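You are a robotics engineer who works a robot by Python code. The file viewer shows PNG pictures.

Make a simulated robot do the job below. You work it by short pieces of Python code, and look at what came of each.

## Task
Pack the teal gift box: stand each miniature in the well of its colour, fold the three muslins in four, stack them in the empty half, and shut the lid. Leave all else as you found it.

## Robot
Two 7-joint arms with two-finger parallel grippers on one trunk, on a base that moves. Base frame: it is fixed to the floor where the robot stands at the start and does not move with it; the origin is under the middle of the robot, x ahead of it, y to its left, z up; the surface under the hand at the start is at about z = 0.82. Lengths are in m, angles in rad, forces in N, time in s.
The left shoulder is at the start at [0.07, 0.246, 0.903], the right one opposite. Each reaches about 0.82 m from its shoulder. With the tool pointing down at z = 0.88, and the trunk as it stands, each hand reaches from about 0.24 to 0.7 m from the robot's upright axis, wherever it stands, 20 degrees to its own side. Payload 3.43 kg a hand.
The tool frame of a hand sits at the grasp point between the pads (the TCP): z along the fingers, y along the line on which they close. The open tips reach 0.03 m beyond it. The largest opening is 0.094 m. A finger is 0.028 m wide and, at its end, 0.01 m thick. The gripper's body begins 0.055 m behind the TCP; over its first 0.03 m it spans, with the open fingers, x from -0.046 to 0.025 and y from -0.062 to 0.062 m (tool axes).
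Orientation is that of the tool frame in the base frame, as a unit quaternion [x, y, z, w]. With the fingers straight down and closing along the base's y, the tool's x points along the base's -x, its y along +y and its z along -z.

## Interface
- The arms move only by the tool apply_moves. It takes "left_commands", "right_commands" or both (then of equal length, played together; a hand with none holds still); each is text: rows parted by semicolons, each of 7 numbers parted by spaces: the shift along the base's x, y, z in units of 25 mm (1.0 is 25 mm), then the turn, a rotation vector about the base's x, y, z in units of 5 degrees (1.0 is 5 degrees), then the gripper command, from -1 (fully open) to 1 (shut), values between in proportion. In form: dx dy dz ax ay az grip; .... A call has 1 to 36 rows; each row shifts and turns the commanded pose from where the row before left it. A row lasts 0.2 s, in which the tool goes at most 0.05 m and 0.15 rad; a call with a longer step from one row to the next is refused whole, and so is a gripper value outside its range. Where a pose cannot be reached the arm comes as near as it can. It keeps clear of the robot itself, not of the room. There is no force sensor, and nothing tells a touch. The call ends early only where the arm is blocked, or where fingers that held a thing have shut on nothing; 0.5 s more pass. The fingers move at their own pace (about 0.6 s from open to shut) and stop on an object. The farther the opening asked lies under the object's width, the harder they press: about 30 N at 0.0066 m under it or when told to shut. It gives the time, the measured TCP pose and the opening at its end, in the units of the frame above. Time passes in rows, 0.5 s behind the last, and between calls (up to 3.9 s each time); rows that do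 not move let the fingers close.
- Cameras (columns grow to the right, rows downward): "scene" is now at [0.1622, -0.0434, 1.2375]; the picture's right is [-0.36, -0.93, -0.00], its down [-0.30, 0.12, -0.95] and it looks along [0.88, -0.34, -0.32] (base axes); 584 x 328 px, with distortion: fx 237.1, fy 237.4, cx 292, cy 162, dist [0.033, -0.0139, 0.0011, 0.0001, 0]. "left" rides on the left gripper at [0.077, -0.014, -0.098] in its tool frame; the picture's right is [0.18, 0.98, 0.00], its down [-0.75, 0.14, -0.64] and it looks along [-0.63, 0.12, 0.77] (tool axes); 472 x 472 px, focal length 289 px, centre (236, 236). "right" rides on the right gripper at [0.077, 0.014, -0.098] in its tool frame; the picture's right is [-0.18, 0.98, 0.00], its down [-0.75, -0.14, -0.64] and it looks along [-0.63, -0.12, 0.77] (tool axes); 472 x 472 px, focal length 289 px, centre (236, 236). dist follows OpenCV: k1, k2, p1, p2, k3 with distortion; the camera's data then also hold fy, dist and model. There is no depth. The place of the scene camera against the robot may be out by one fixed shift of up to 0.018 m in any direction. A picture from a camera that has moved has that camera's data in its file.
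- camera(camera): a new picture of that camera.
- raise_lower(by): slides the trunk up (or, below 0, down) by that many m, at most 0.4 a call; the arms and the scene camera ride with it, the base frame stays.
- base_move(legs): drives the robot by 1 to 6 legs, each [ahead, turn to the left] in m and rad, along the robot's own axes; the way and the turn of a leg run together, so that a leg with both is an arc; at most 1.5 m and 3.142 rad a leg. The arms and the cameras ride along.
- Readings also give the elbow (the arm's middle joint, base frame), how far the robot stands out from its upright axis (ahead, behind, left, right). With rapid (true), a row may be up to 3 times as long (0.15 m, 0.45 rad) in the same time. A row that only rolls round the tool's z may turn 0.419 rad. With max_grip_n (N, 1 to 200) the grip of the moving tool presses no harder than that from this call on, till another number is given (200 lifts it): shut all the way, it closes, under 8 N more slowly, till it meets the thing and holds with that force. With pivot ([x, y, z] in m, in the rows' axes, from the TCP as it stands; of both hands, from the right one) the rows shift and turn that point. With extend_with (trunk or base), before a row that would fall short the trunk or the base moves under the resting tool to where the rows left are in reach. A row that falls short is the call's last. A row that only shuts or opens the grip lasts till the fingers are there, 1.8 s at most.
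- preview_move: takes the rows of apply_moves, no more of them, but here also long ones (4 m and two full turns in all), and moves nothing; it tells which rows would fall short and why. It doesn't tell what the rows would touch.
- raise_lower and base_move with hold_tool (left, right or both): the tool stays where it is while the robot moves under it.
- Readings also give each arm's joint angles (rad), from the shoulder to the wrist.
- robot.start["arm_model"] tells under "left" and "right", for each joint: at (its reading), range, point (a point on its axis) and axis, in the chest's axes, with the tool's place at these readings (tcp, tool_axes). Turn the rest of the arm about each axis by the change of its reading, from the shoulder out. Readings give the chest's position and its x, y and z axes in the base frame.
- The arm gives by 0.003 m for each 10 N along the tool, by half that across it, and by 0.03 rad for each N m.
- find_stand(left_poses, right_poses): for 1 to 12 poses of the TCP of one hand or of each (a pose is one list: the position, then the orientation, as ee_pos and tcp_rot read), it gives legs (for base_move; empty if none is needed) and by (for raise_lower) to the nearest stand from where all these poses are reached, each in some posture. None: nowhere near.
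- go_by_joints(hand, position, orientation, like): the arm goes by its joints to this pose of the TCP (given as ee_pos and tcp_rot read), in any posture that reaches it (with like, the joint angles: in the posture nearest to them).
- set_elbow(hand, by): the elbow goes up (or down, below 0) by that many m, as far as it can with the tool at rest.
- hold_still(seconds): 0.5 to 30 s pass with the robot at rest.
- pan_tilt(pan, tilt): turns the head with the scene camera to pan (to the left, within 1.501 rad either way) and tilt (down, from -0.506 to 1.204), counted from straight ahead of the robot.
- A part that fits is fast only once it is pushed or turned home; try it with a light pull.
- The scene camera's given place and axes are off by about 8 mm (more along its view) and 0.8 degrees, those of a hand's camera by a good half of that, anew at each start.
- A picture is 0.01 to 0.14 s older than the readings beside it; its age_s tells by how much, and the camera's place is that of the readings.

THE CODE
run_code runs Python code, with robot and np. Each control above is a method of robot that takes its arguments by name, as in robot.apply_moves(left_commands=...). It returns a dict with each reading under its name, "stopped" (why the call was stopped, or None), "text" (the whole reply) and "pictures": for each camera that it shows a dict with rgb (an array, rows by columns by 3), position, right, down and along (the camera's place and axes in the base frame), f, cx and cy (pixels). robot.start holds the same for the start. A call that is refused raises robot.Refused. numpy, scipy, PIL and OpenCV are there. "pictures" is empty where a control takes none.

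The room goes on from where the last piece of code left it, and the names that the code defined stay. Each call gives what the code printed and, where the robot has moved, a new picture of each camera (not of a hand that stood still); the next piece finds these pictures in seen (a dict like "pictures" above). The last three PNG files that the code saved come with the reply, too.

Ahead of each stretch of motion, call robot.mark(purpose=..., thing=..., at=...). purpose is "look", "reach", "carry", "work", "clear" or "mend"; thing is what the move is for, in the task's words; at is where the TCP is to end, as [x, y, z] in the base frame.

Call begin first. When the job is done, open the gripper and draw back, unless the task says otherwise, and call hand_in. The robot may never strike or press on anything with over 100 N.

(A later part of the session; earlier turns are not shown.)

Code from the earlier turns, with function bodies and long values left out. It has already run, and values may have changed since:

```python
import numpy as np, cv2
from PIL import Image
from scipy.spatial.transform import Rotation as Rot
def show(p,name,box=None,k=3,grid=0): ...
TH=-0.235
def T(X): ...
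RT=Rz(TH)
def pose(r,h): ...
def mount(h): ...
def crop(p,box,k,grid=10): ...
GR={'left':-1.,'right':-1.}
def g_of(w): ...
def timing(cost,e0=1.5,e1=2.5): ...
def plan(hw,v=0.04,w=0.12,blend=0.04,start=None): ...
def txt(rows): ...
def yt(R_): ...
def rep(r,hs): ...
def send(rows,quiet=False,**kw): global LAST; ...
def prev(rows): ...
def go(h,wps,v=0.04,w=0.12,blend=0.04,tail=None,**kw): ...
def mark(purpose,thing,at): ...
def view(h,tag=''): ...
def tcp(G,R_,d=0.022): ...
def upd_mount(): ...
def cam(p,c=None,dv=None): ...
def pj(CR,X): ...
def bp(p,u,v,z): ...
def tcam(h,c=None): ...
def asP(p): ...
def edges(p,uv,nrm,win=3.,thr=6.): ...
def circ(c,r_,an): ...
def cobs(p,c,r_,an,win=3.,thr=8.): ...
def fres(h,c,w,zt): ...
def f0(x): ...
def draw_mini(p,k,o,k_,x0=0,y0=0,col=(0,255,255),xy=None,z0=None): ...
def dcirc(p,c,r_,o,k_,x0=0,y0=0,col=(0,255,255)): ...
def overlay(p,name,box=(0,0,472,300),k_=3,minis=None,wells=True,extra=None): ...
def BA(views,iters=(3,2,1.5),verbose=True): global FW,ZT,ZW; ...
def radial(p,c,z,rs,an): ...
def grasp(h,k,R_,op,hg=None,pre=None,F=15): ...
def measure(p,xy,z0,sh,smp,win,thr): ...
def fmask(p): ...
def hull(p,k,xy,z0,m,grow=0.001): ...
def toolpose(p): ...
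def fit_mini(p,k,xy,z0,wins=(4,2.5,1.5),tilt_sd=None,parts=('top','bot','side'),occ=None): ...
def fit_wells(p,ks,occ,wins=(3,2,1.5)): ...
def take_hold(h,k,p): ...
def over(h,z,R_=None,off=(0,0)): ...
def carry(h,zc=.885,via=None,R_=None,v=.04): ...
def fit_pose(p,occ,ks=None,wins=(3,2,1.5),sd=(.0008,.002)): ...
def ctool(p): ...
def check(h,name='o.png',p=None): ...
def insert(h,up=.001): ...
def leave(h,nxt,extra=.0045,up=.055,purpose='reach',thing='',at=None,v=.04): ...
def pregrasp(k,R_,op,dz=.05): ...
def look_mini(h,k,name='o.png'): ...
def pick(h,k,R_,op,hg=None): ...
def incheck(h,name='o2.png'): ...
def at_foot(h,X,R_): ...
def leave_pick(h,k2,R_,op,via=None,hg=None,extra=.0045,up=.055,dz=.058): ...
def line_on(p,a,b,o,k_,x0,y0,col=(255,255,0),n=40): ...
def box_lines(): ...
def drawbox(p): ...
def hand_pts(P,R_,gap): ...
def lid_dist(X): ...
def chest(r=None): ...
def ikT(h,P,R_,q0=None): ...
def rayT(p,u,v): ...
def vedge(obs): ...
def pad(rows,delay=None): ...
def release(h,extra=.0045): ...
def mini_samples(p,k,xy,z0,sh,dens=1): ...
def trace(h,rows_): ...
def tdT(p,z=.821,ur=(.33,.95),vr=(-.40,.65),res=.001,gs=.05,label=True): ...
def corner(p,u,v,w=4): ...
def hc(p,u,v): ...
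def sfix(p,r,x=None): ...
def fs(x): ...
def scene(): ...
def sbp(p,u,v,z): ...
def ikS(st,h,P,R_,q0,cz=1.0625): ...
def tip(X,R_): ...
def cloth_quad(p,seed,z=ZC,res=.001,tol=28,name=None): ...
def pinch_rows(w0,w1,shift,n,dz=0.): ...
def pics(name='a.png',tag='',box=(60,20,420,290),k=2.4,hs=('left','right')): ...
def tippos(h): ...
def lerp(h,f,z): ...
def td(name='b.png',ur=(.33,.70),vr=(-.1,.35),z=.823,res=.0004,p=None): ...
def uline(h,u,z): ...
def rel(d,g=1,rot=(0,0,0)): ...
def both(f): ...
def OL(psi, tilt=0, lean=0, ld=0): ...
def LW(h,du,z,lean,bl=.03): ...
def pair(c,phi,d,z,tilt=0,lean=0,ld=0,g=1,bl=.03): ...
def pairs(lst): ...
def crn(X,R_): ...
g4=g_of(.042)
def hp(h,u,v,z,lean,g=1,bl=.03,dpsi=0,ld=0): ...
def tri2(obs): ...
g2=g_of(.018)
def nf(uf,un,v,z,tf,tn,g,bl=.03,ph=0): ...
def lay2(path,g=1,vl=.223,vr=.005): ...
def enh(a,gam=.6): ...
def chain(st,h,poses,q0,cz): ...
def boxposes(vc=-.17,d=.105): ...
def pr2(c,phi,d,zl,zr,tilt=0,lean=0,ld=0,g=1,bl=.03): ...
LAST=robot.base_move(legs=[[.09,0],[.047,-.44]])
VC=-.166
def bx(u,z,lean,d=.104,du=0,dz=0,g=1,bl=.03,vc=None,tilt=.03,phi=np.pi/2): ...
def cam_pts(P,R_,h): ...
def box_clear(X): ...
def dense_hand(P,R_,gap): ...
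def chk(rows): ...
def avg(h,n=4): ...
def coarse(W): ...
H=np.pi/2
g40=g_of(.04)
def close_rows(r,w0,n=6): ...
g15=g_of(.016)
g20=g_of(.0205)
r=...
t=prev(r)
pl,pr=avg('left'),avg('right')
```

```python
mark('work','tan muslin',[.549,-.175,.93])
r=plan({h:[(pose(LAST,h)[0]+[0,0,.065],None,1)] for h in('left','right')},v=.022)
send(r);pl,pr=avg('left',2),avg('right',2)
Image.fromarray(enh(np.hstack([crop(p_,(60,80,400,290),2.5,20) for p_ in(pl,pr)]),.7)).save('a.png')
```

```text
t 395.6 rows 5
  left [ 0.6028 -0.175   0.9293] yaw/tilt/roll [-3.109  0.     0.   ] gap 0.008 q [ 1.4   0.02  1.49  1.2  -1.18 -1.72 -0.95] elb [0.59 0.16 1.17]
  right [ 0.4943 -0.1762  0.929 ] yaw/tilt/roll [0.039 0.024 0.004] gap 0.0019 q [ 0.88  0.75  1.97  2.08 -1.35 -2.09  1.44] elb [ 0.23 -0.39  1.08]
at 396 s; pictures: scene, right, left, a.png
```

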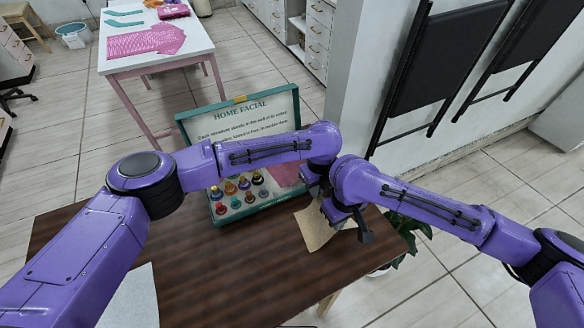

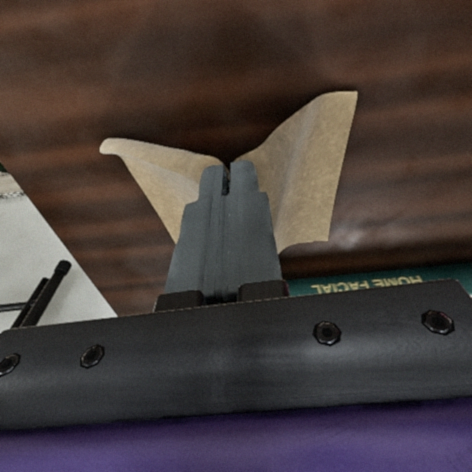

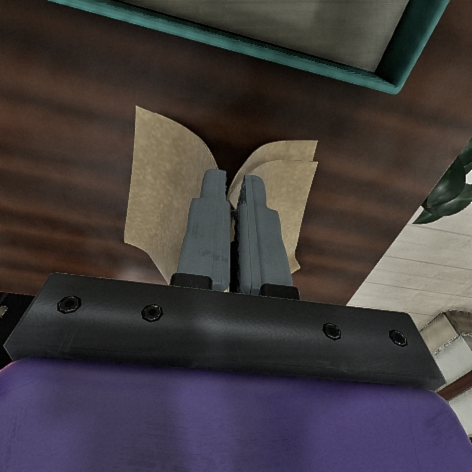

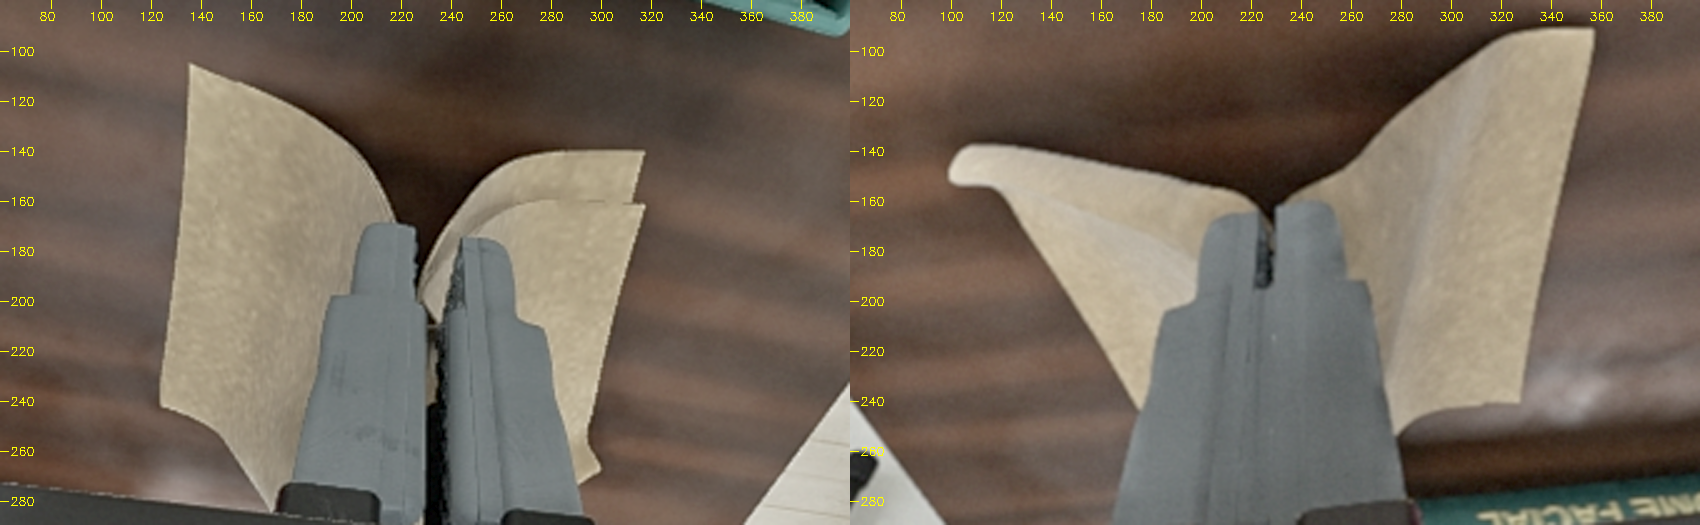

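```python
mark('carry','tan muslin',[.843,VC,.995])
D=.1085
w=[pair((.549,-.175),.04,D,.965,.02),pair((.575,-.172),.75,D,1.0,.03,.15),pair((.68,VC),H,D,1.008,.03,.36),pair((.835,VC),H,D,.995,.03,.6),pair((.86,VC),H,D,.972,.03,.62)]
r=plan(pairs(w),v=.032,w=.13);chk(r);t=prev(r);print(t[:200]);assert 'every row' in t
send(r);pl,pr=view('left'),view('right');p=scene()
Image.fromarray(enh(np.hstack([crop(pl,(90,70,300,290),4,10),crop(pr,(170,70,380,290),4,10)]),.7)).save('a.png')
show(p,'c.png',(250,110,315,165),15,5)
```

```text
left rows 22 zmin 0.9112 lid 0.0234 front/back/right/minis [0.0774 0.1132 0.1056 0.0878]
right rows 22 zmin 0.9106 lid 0.0234 front/back/right/minis [0.1497 0.1132 0.1147 0.1587]
every row is in reach
t 400.7 rows 22
  left [ 0.8428 -0.1105  0.9961] yaw/tilt/roll [-1.566  0.036  0.621] gap 0.0083 q [ 1.65  0.18  1.21  1.09 -1.6  -1.38  0.34] elb [0.62 0.2  1.23]
  right [ 0.842  -0.2205  0.9965] yaw/tilt/roll [ 1.576  0.03  -0.628] gap 0.0019 q [ 1.23  0.04  2.11  0.74 -1.93 -1.2  -1.08] elb [ 0.4  -0.25  1.14]
at 401 s; pictures: scene, right, left, a.png, c.png
```

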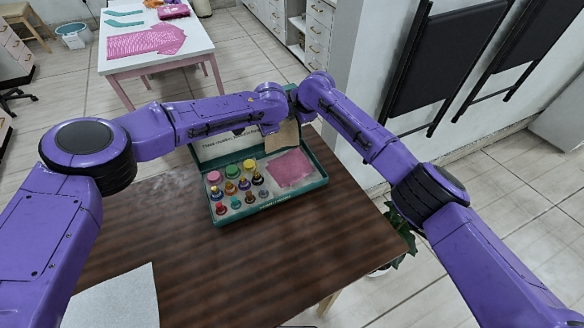

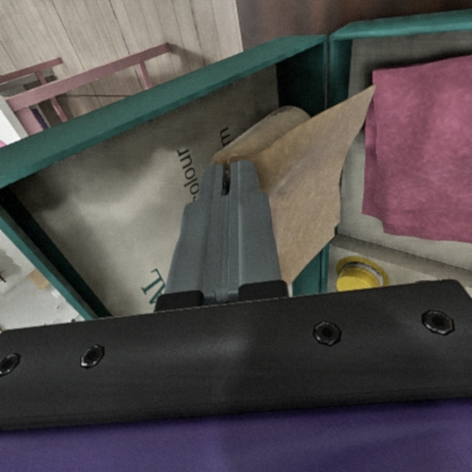

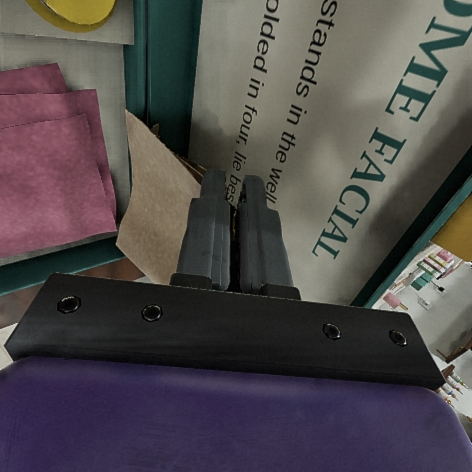

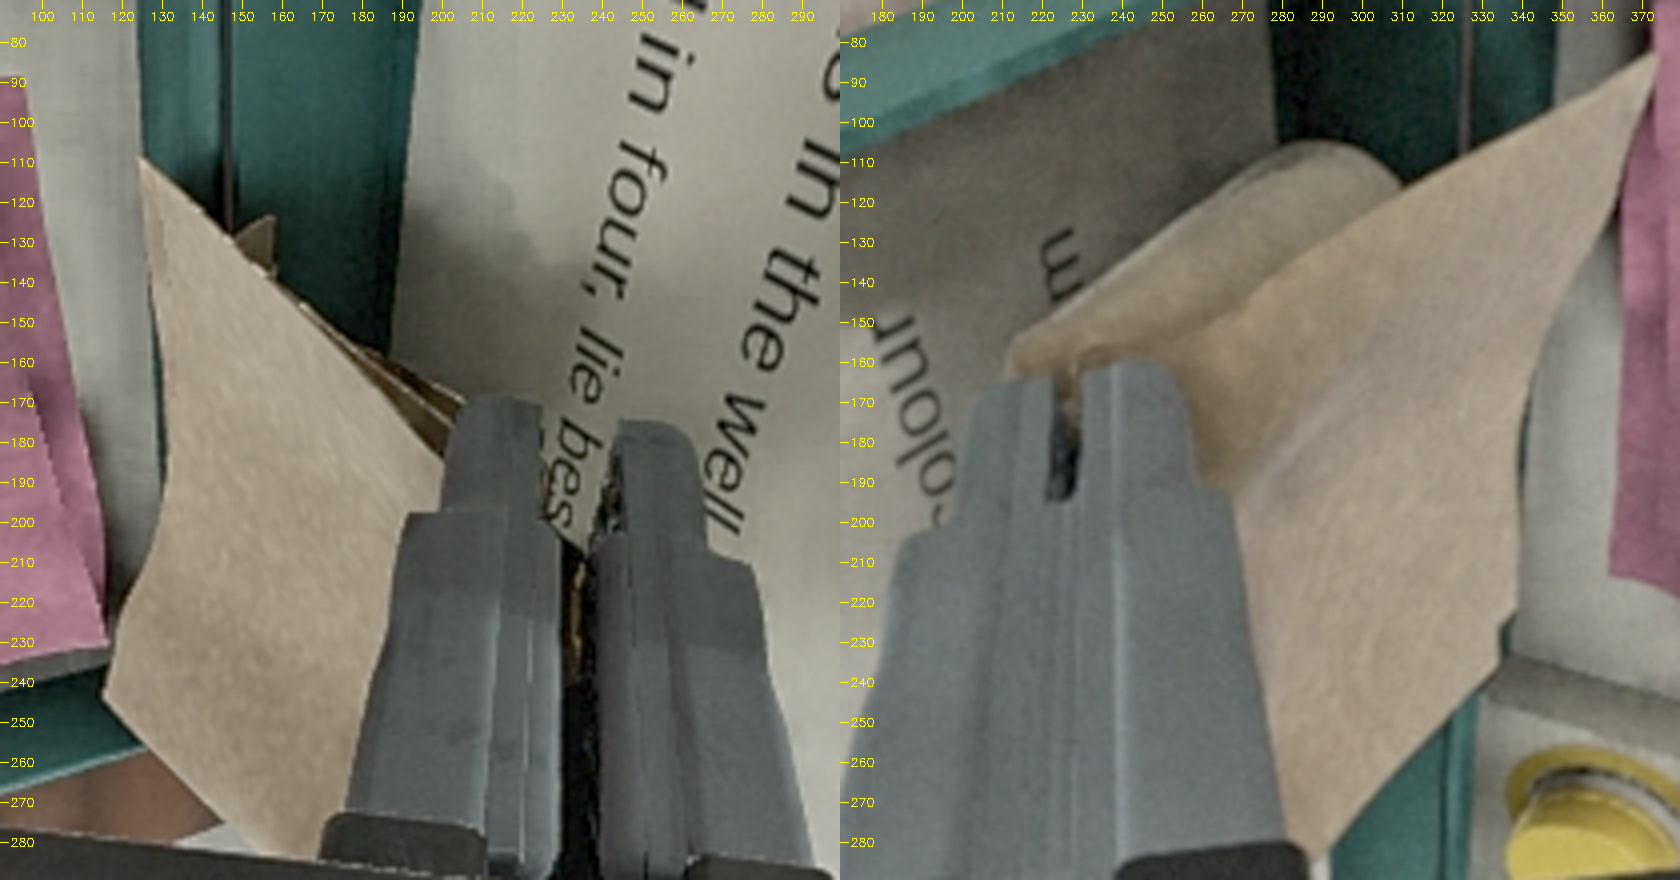

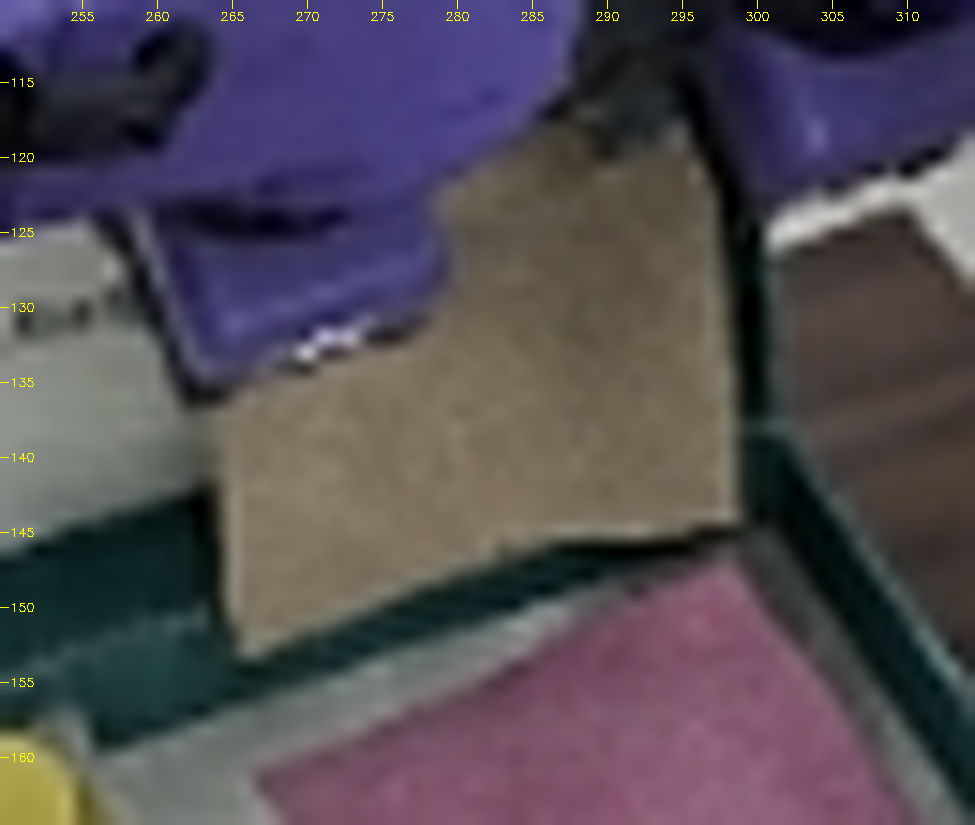

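```python
print(tri2([(pl,(124,108)),(p,(265.3,153))]),tri2([(pr,(373,83)),(p,(298.5,144.3))]))
mark('carry','tan muslin',[.708,VC,.869])
w=[bx(.862,.953,.62,d=D,bl=.012),bx(.815,.933,.62,d=D),bx(.765,.895,.64,d=D),bx(.726,.845,.68,d=D,bl=0)]
r=plan(pairs(w),v=.018);chk(r);t=prev(r);assert 'every row' in t
send(r);pl,pr=avg('left',2),avg('right',2)
Image.fromarray(enh(np.hstack([crop(pl,(130,110,380,300),3.4,20),crop(pr,(50,110,330,300),3.4,20)]),.6)).save('a.png')
Image.fromarray(enh(np.hstack([tdT(p_,.834,(.66,.88),(-.27,-.06),.0003) for p_ in(pl,pr)]),.7)).save('b.png')
```

```text
(array([ 0.8458, -0.1095,  0.8563]), [0.0003, 0.0003]) (array([ 0.8303, -0.2321,  0.8608]), [0.0013, 0.0013])
left rows 13 zmin 0.8374 lid 0.0213 front/back/right/minis [0.015  0.0908 0.1115 0.0241]
right rows 13 zmin 0.8374 lid 0.0218 front/back/right/minis [0.015  0.0908 0.0224 0.1095]
t 404.3 rows 13
  left [ 0.7075 -0.1114  0.8688] yaw/tilt/roll [-1.573  0.043  0.677] gap 0.0083 q [ 1.51  0.11  1.03  1.42 -1.85 -1.45  0.91] elb [0.61 0.18 1.19]
  right [ 0.7074 -0.2217  0.8685] yaw/tilt/roll [ 1.561  0.048 -0.672] gap 0.0019 q [ 0.8   0.49  2.03  1.47 -2.22 -1.07 -0.78] elb [ 0.27 -0.34  1.04]
at 404 s; pictures: scene, right, left, a.png, b.png
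```

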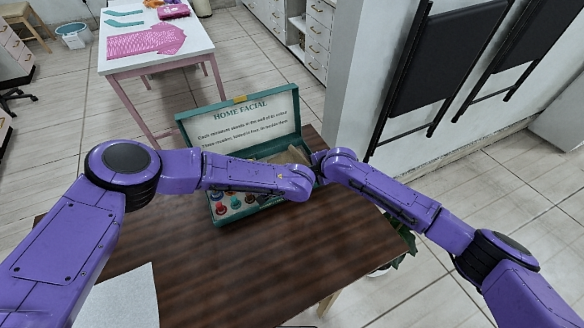

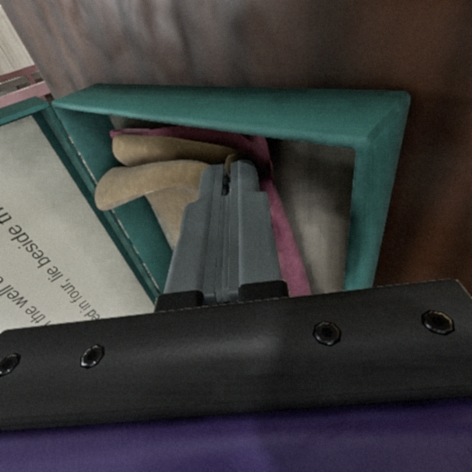

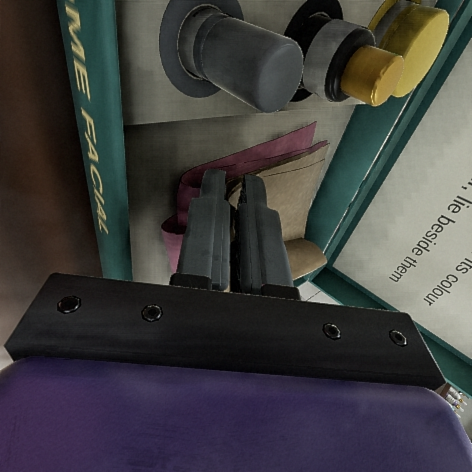

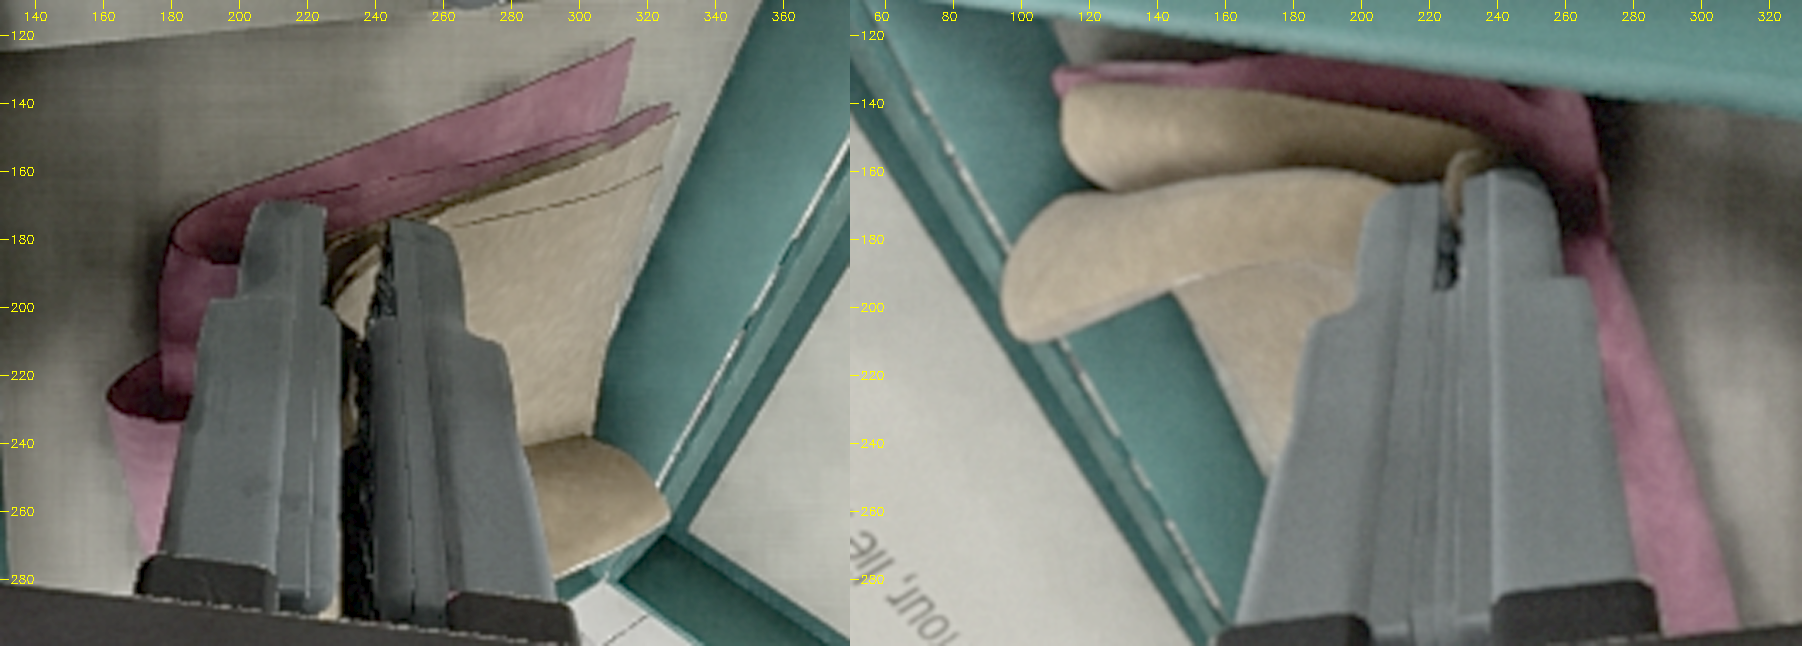

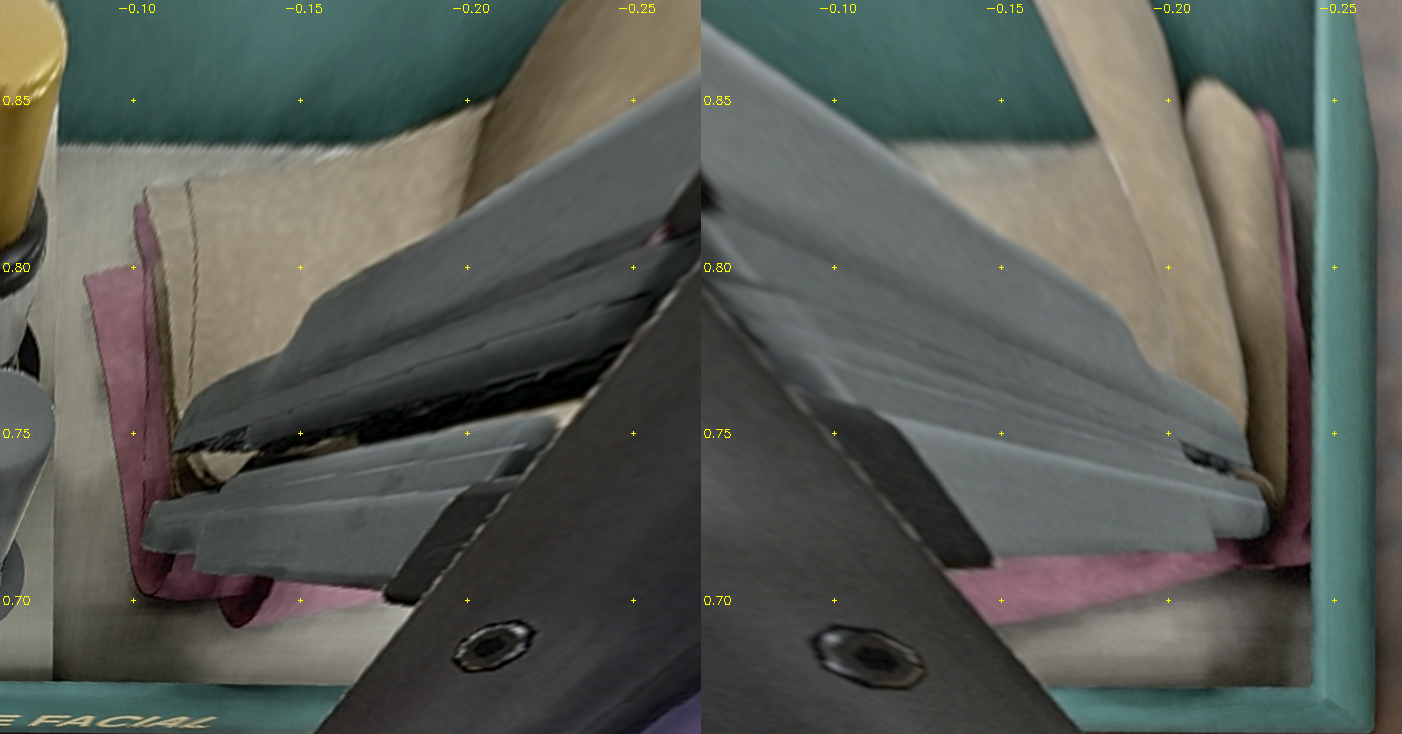

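```python
print('top crease corner',tri2([(pr,(97,203)),(pl,(326,262))]))
mark('clear','tan muslin',[.62,-.165,.96])
r1={'left':[rel([.001,0,.004],g_of(.02))],'right':[rel([.001,0,.005],g_of(.015))]}
st={h:(pose(LAST,h)[0]+[.001,0,.0045],pose(LAST,h)[1]) for h in r1}
GR0=dict(GR);GR['left']=GR['right']=g2
r2=plan(pairs([bx(.70,.877,.68,d=.11,g=g2,bl=.012),bx(.655,.915,.55,d=.14,g=g4),bx(.60,.935,.3,d=.2,vc=-.15,g=g4,tilt=0)]),v=.028,start=st);GR.update(GR0)
rows={h:r1[h]+r2[h] for h in r1};chk(rows);t=prev(rows);assert 'every row' in t
send(rows);pl,pr=avg('left'),avg('right');p=scene()
Image.fromarray(enh(np.hstack([crop(pl,(270,150,440,300),4.5,20),crop(pr,(0,110,200,260),4.5,20)]),.6)).save('a.png')
show(p,'c.png',(240,120,345,210),9,10)
```

```text
top crease corner (array([ 0.8325, -0.1984,  0.8713]), [0.0005, 0.0005])
left rows 9 zmin 0.8365 lid 0.1261 front/back/right/minis [0.0102 0.1226 0.1125 0.0211]
right rows 9 zmin 0.8387 lid 0.1283 front/back/right/minis [0.0106 0.1248 0.0221 0.111 ]
t 406.7 rows 9
  left [ 0.5909 -0.0498  0.963 ] yaw/tilt/roll [-1.571 -0.     0.305] gap 0.0422 q [ 1.73  0.37  1.2   1.94 -1.34 -1.62  0.96] elb [0.63 0.25 1.26]
  right [ 0.5917 -0.2499  0.9639] yaw/tilt/roll [ 1.576 -0.007 -0.302] gap 0.0419 q [ 0.95  0.76  2.07  1.88 -1.58 -1.78 -0.49] elb [ 0.24 -0.39  1.1 ]
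at 407 s; pictures: scene, right, left, a.png, c.png
```

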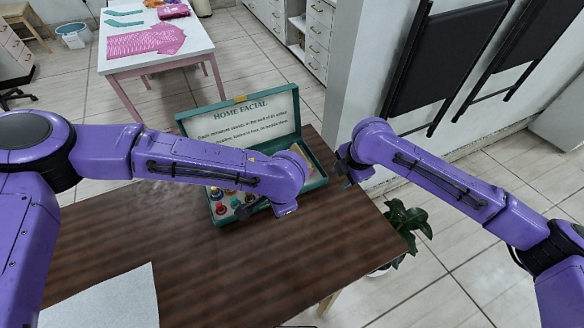

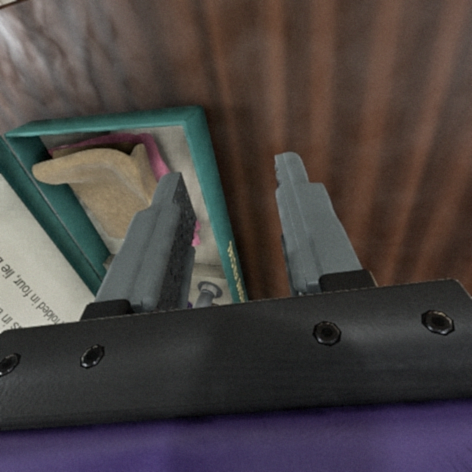

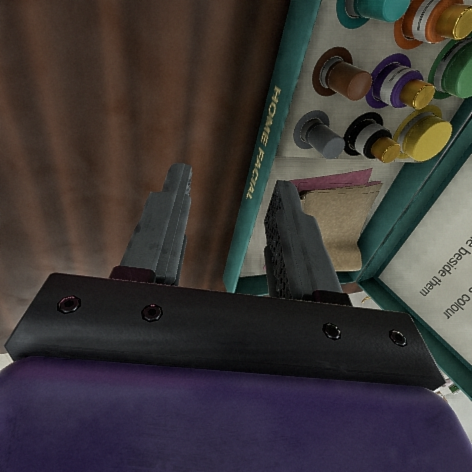

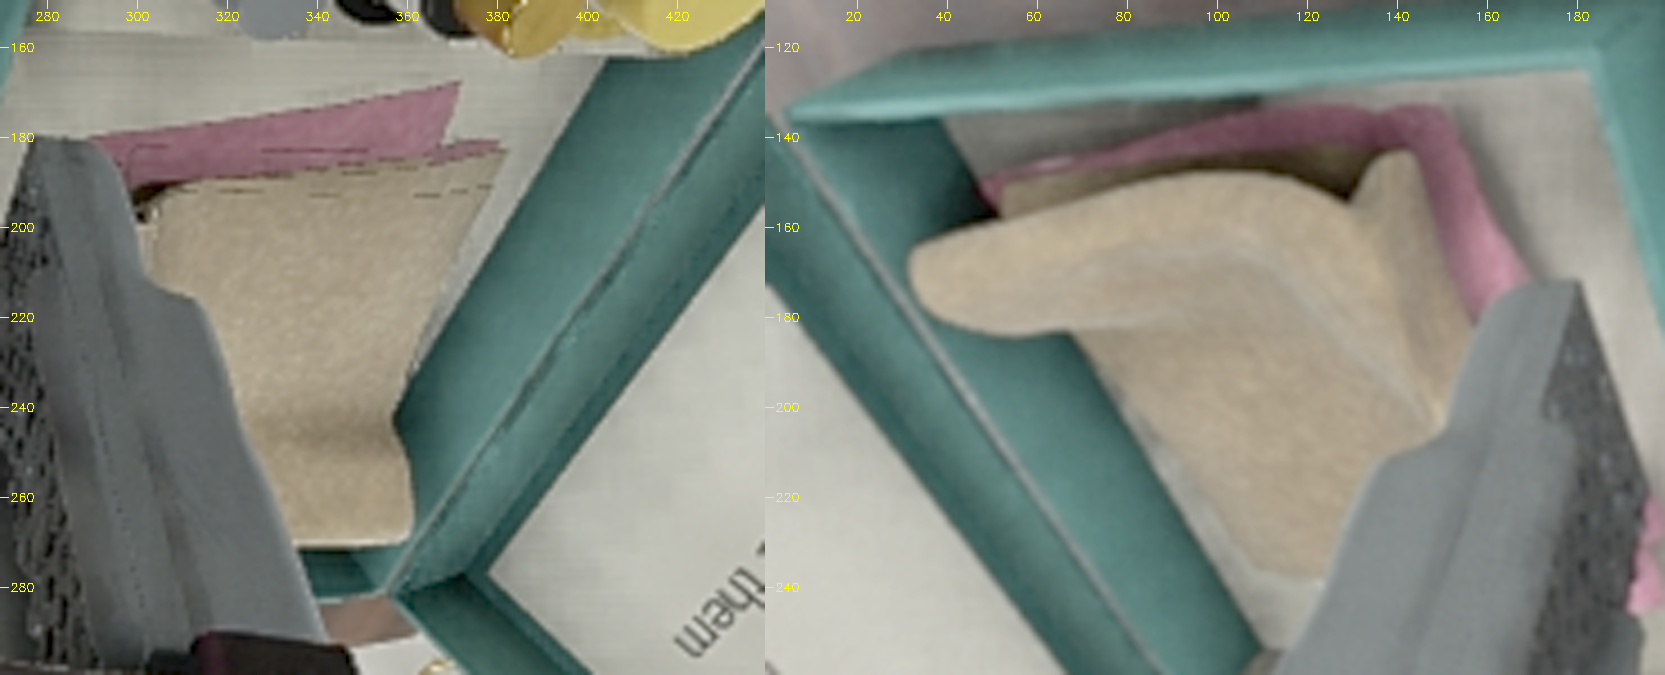

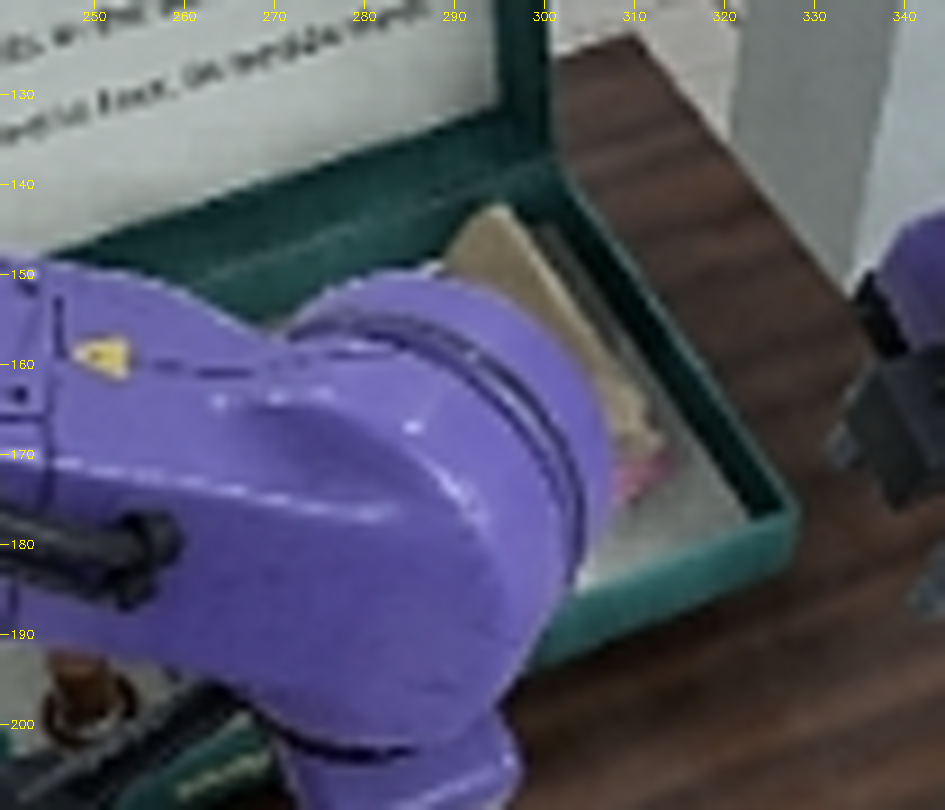

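```python
print('lip top',tri2([(pl,(360,270)),(pr,(33,168))]),tri2([(p,(294.5,142.5)),(pr,(33,168))]))
print('lip base',tri2([(pl,(357,244)),(pr,(67,183))]))
print('tan corner',bp(pl,382,183,.83),bp(pl,379,191,.832),'pink',bp(pl,371,168,.823),bp(pl,381,181,.826))
print('white FR',sbp(p,150.5,261,.8225))
```

```text
lip top (array([ 0.8415, -0.2248,  0.8607]), [0.0016, 0.0016]) (array([ 0.8444, -0.2239,  0.8576]), [0.0006, 0.0006])
lip base (array([ 0.8363, -0.1956,  0.8398]), [0.0008, 0.0008])
tan corner [ 0.8315 -0.1067  0.83  ] [ 0.8315 -0.1165  0.832 ] pink [ 0.8108 -0.0913  0.823 ] [ 0.8331 -0.1064  0.826 ]
white FR [0.6451 0.3001 0.8225]
at 407 s; pictures: none, as the robot has not moved
```

```python
for hd in(-.05,.05,.15,.25):
    out=[]
    for h in('left','right'):
        c=chain((.173,.102,hd),h,[x[h][:2] for x in[pair((.56,.2),H+.3,.22,.94),pair((.53,.425),H,.228,.87),pair((.53,.425),H,.228,.82),pair((.53,.40),H,.226,1.0,0,.1)]],LAST[h+'_joint angles'],1.2227)
        out.append('%s err %.4f q %s'%(h[0],max(x[1] for x in c),np.round(c[2][0],2)))
    print(hd,out)
W_=pair((.53,.425),H,.228,.83)
def ps7(x): return list(map(float,np.r_[RT@x[0],Rot.from_matrix(RT@x[1]).as_quat()]))
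print(robot.find_stand(left_poses=[ps7(W_['left'])],right_poses=[ps7(W_['right'])])['text'][:400])
```

```text
-0.05 ['l err 0.0000 q [ 1.64  1.71  0.95  2.02 -1.49 -1.27 -0.78]', 'r err 0.0070 q [ 0.99 -0.38  1.57  1.06 -1.6  -1.78  0.4 ]']
0.05 ['l err 0.0000 q [ 1.56  1.52  1.03  1.96 -1.45 -1.26 -0.76]', 'r err 0.0000 q [ 1.06 -0.29  1.52  1.13 -1.51 -1.76  0.48]']
0.15 ['l err 0.0000 q [ 1.49  1.34  1.12  1.89 -1.42 -1.27 -0.76]', 'r err 0.0000 q [ 1.06 -0.15  1.55  1.26 -1.52 -1.78  0.57]']
0.25 ['l err 0.0000 q [ 1.43  1.17  1.22  1.81 -1.39 -1.31 -0.76]', 'r err 0.0000 q [ 1.05 -0.02  1.58  1.38 -1.52 -1.81  0.66]']
legs: [[0.0, -0.588], [-0.2704, 0.0], [0.0, 1.112]]
by: 0.0
at 407 s; pictures: scene
```

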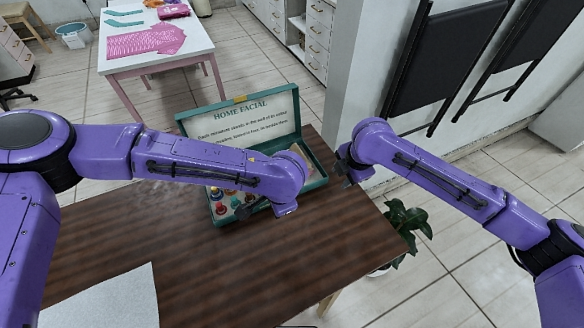

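```python
mark('reach','white muslin',[.665,.165,.963])
LAST=robot.base_move(legs=[[0,.66]])
print(LAST['stopped'],T(np.r_[LAST['robot x, y, heading'][:2],0]),LAST['robot x, y, heading'][2]-TH,tippos('left'),tippos('right'))
pl,pr=view('left'),view('right');p=scene()
Image.fromarray(enh(np.hstack([tdT(p_,.8225,(.36,.70),(.25,.60),.0006) for p_ in(pl,p)]),.8)).save('b.png')
```

```text
None [0.1786 0.1039 0.    ] 0.208 [0.6062 0.2371 0.934 ] [0.7276 0.0775 0.9352]
at 409 s; pictures: scene, right, left, b.png
```

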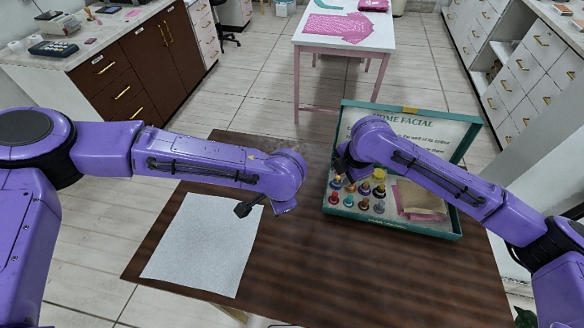

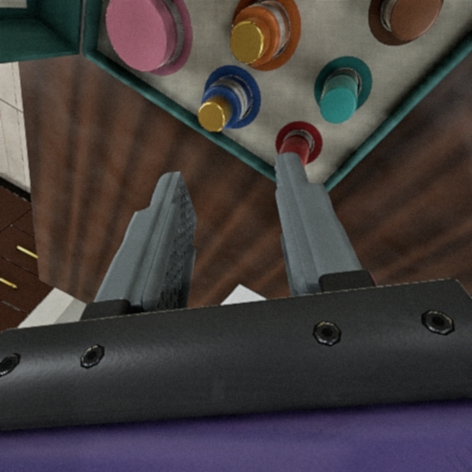

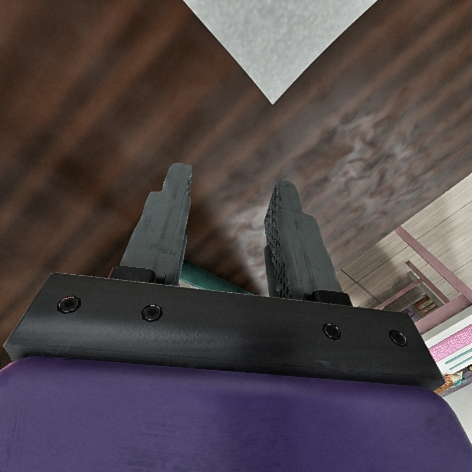

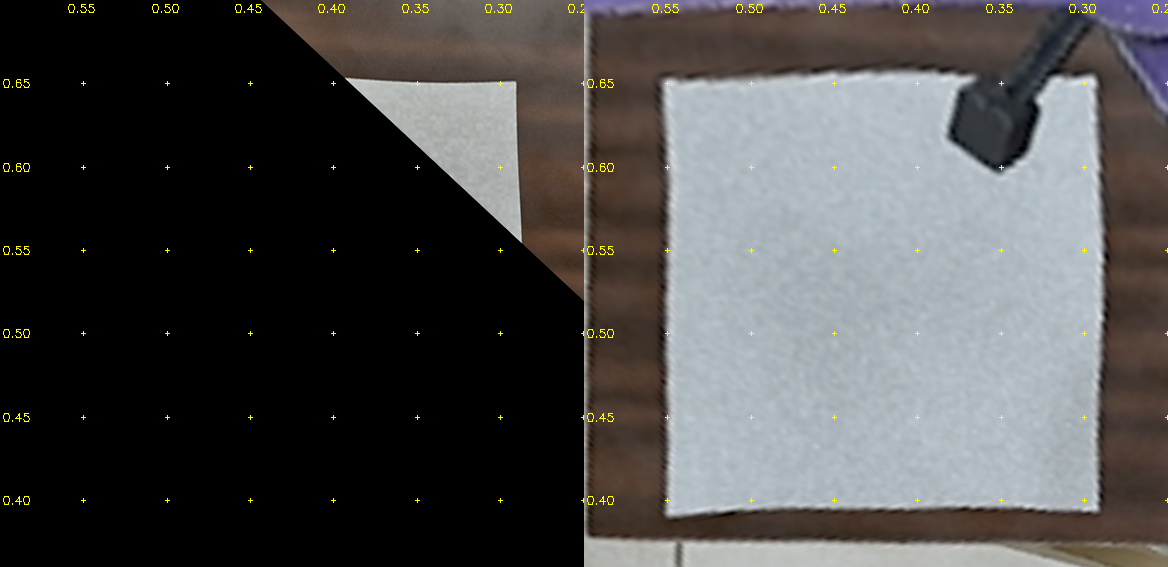

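```python
mark('reach','white muslin',[.533,.419,.90])
VW=.419
w=[pair((.60,.29),H+.3,.215,.93,0,.15,0,g40,.05),pair((.533,VW),H+.01,.228,.872,g=g40)]
r=plan(pairs(w),v=.04,w=.13);chk(r);t=prev(r);print(t[:200]);assert 'every row' in t
send(r);pl,pr=view('left'),view('right')
Image.fromarray(enh(np.hstack([tdT(p_,.8225,(.37,.68),(.27,.57),.0004) for p_ in(pl,pr)]),.9)).save('b.png')
```

```text
left rows 11 zmin 0.8720 lid 0.2671 front/back/right/minis [0.1497 0.2829 0.4579 0.1474]
right rows 11 zmin 0.8720 lid 0.1324 front/back/right/minis [0.0733 0.1457 0.2903 0.0452]
every row is in reach
t 412.2 rows 11
  left [0.532  0.5332 0.902 ] yaw/tilt/roll [-1.561  0.     0.   ] gap 0.0394 q [ 1.59  1.29  1.17  1.94 -1.3  -1.44 -0.68] elb [0.24 0.65 1.21]
  right [0.534  0.3049 0.9019] yaw/tilt/roll [ 1.582  0.001 -0.006] gap 0.0387 q [ 1.06 -0.03  1.69  1.46 -1.43 -2.01  0.74] elb [ 0.54 -0.03  1.08]
at 412 s; pictures: scene, right, left, b.png
```

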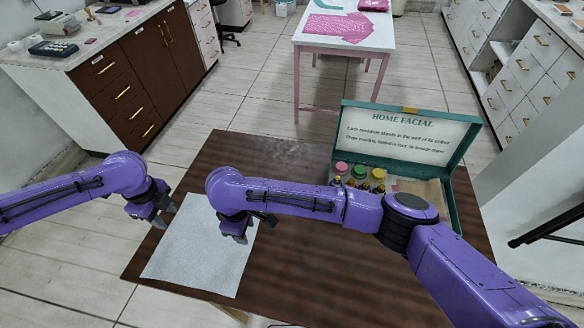

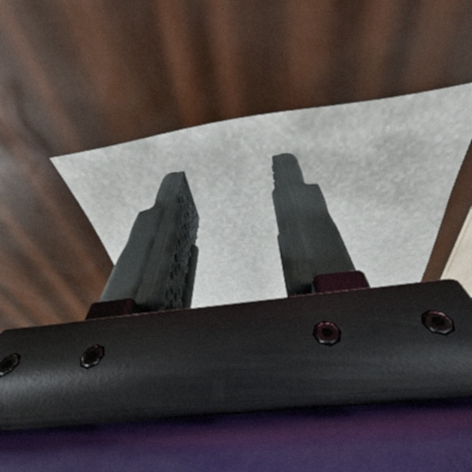

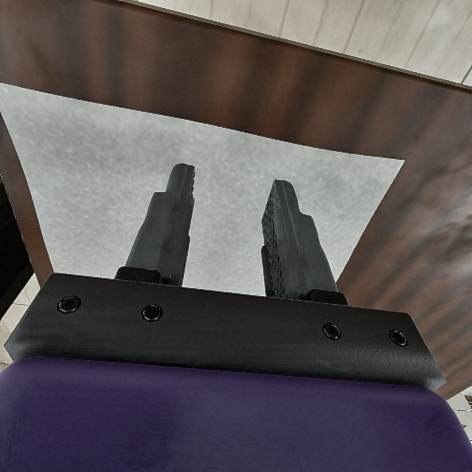

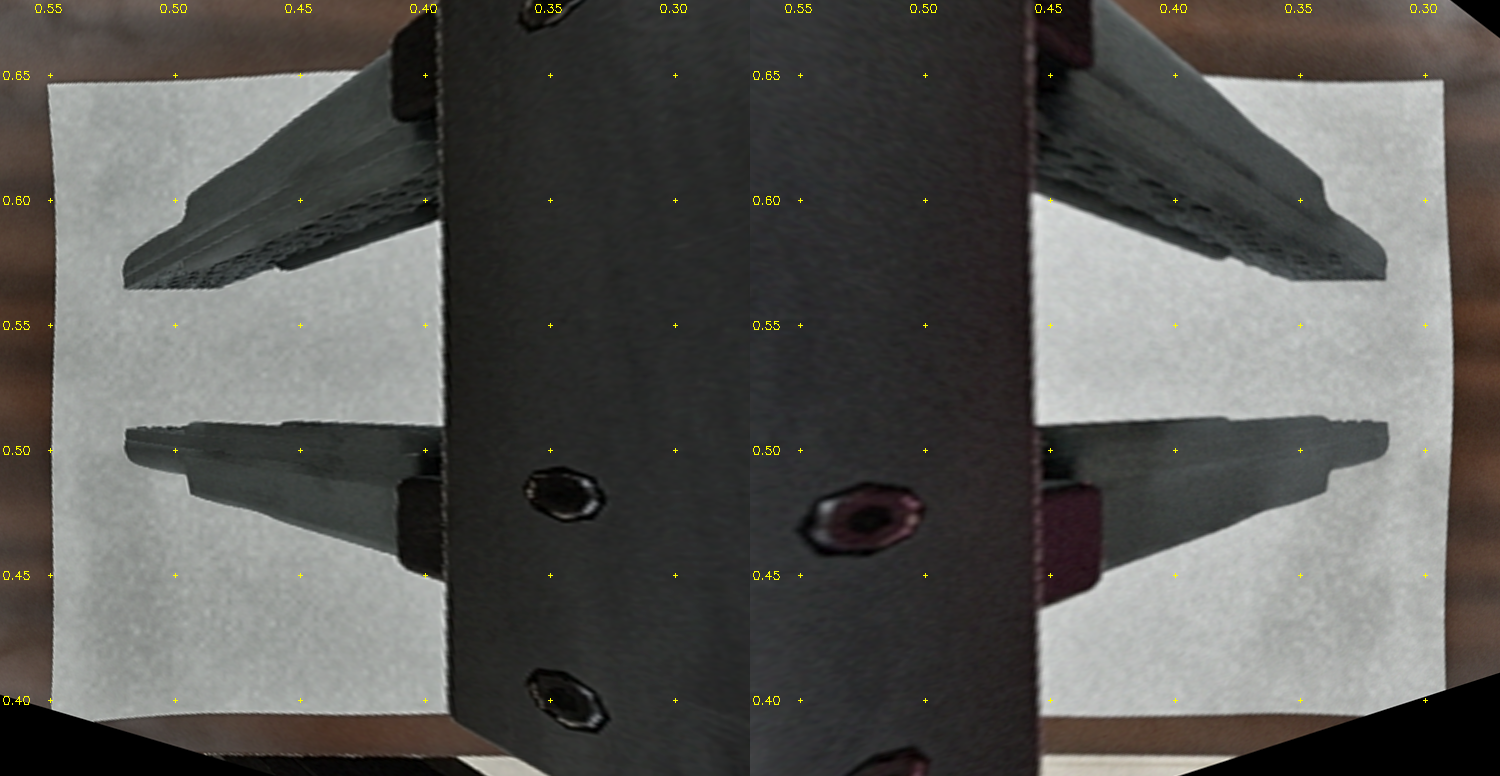

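```python
mark('reach','white muslin',[.532,.4185,.85])
r=plan(pairs([pair((.532,.4185),H+.01,.228,.836,g=g40,bl=.006),pair((.532,.4185),H+.01,.228,.8195,g=g40)]),v=.02)
close_rows(r,.04);t=prev(r);assert 'every row' in t
send(r);pl,pr=view('left'),view('right');p=scene();print(tippos('left'),tippos('right'))
Image.fromarray(enh(np.hstack([tdT(p_,.8225,(.37,.68),(.27,.57),.0006) for p_ in(pl,p,pr)]),.9)).save('b.png')
Image.fromarray(enh(np.hstack([crop(p_,(180,140,280,230),7,10) for p_ in(pl,pr)]),.8)).save('a.png')
```

```text
t 420.3 rows 12
  left [0.5312 0.5319 0.8521] yaw/tilt/roll [-1.561 -0.001  0.006] gap 0.0026 q [ 1.5   1.23  1.13  1.87 -1.4  -1.28 -0.72] elb [0.26 0.64 1.2 ]
  right [0.5326 0.3043 0.8512] yaw/tilt/roll [ 1.585 -0.001  0.006] gap 0.0026 q [ 0.98 -0.04  1.66  1.38 -1.56 -1.89  0.63] elb [ 0.52 -0.03  1.06]
[0.5314 0.5319 0.8221] [0.5324 0.3043 0.8212]
at 420 s; pictures: scene, right, left, b.png, a.png
```

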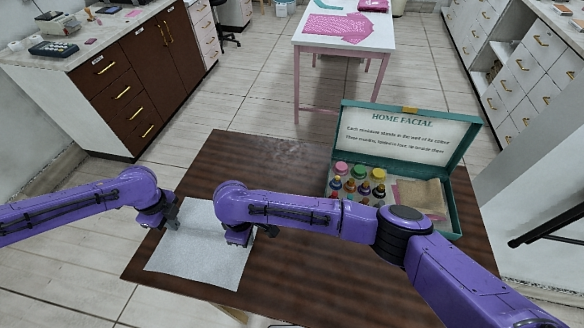

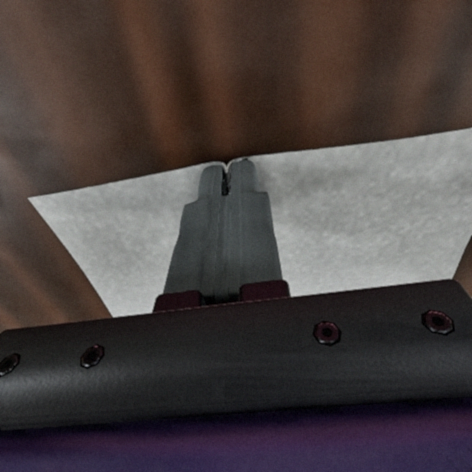

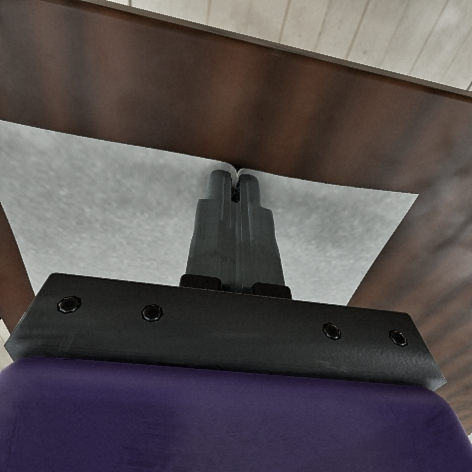

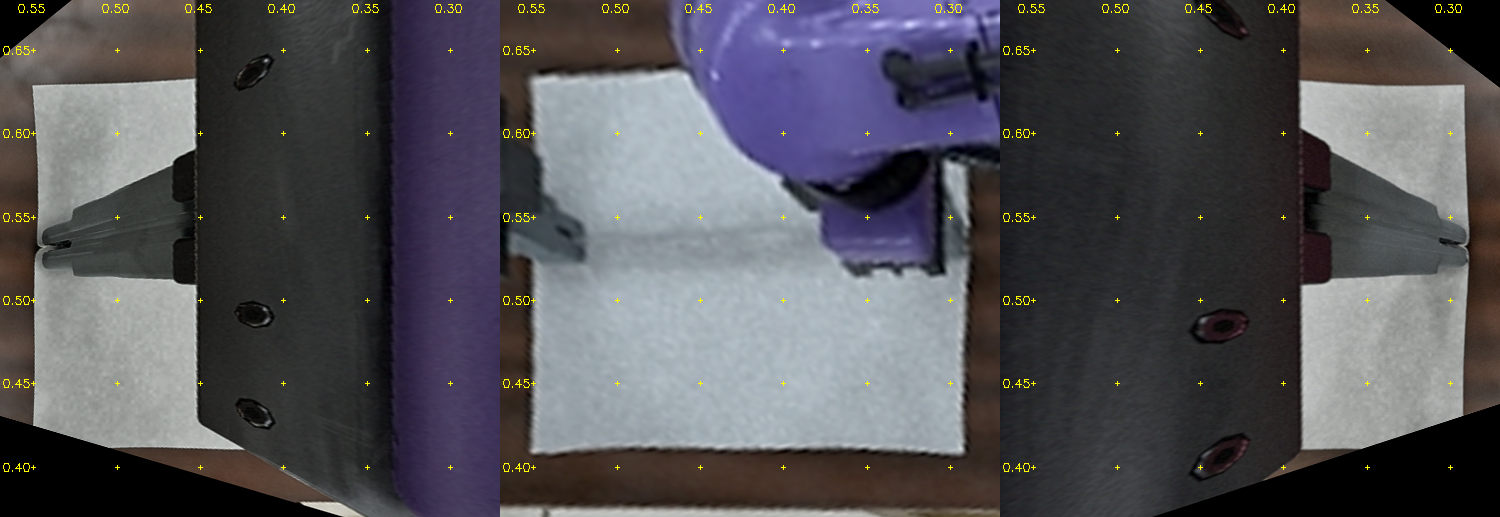

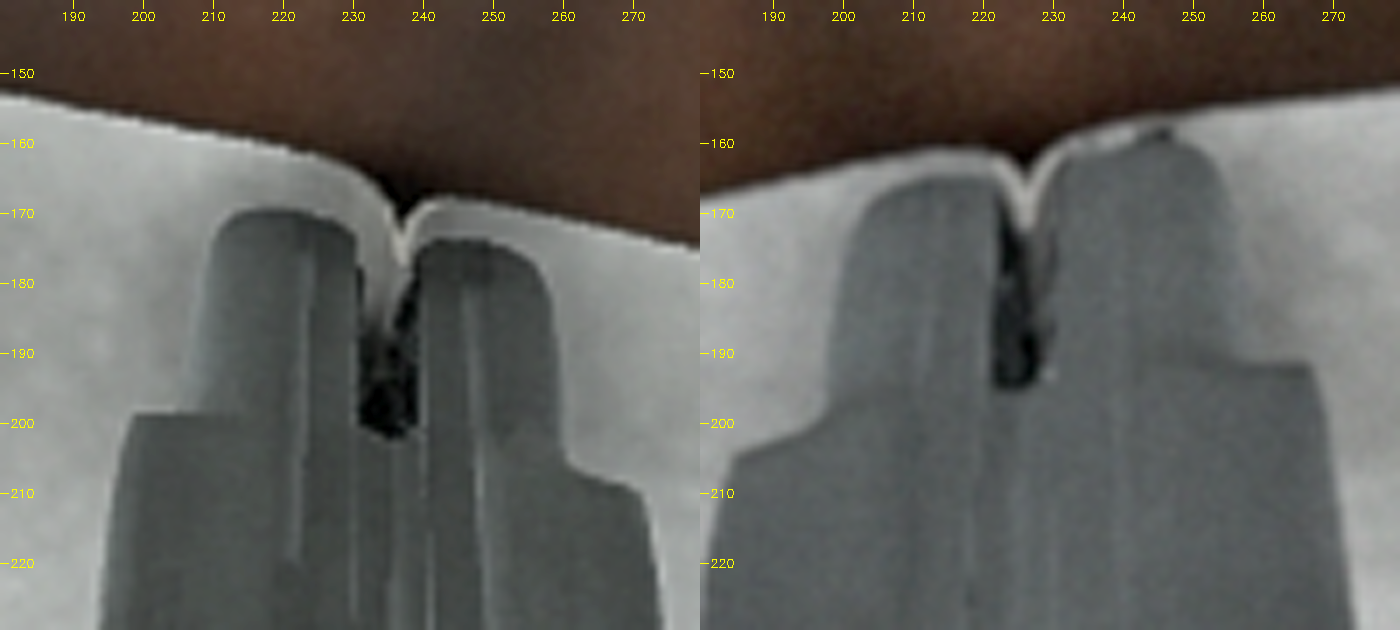

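```python
for VS,uh in[(.28,.70),(.26,.68)]:
    seq=[pair((.55,.41),H,.227,.905,0,.1),pair((.63,.34),H,.226,.975,0,.24),pair((uh,VS),H,.226,.984,0,.3),pair((uh-.056,VS),H,.226,.934,0,.42),pair((uh-.107,VS),H,.226,.882,0,.58),pair((uh-.139,VS),H,.226,.8315,0,.7),pair((uh-.169,VS),H,.226,.857,0,.7),
     pair((uh-.147,VS),1.3,.195,.895,0,.42),pair((uh-.1,VS),.6,.145,.895,.05,.12),pair((uh-.08,VS),0,.115,.865),pair((uh-.08,VS),0,.115,.825),pair((uh-.08,VS),0,.115,.97),pair((uh-.08,VS-.03),1.0,.115,1.01,0,.2),pair((uh-.07,VS-.06),H+.3,.115,1.02,0,.3,.3)]
    c=coarse(pairs(seq));print(VS,uh,prev(c)[:500]);chk(c)
```

```text
0.28 0.7 every row is in reach
left rows 14 zmin 0.8241 lid 0.1879 front/back/right/minis [0.1153 0.1986 0.4775 0.1041]
right rows 14 zmin 0.8241 lid 0.1781 front/back/right/minis [0.0823 0.2079 0.3747 0.0732]
0.26 0.68 every row is in reach
left rows 14 zmin 0.8241 lid 0.1848 front/back/right/minis [0.0985 0.194  0.4579 0.0851]
right rows 14 zmin 0.8241 lid 0.1961 front/back/right/minis [0.0934 0.221  0.3654 0.0768]
at 420 s; pictures: scene
```

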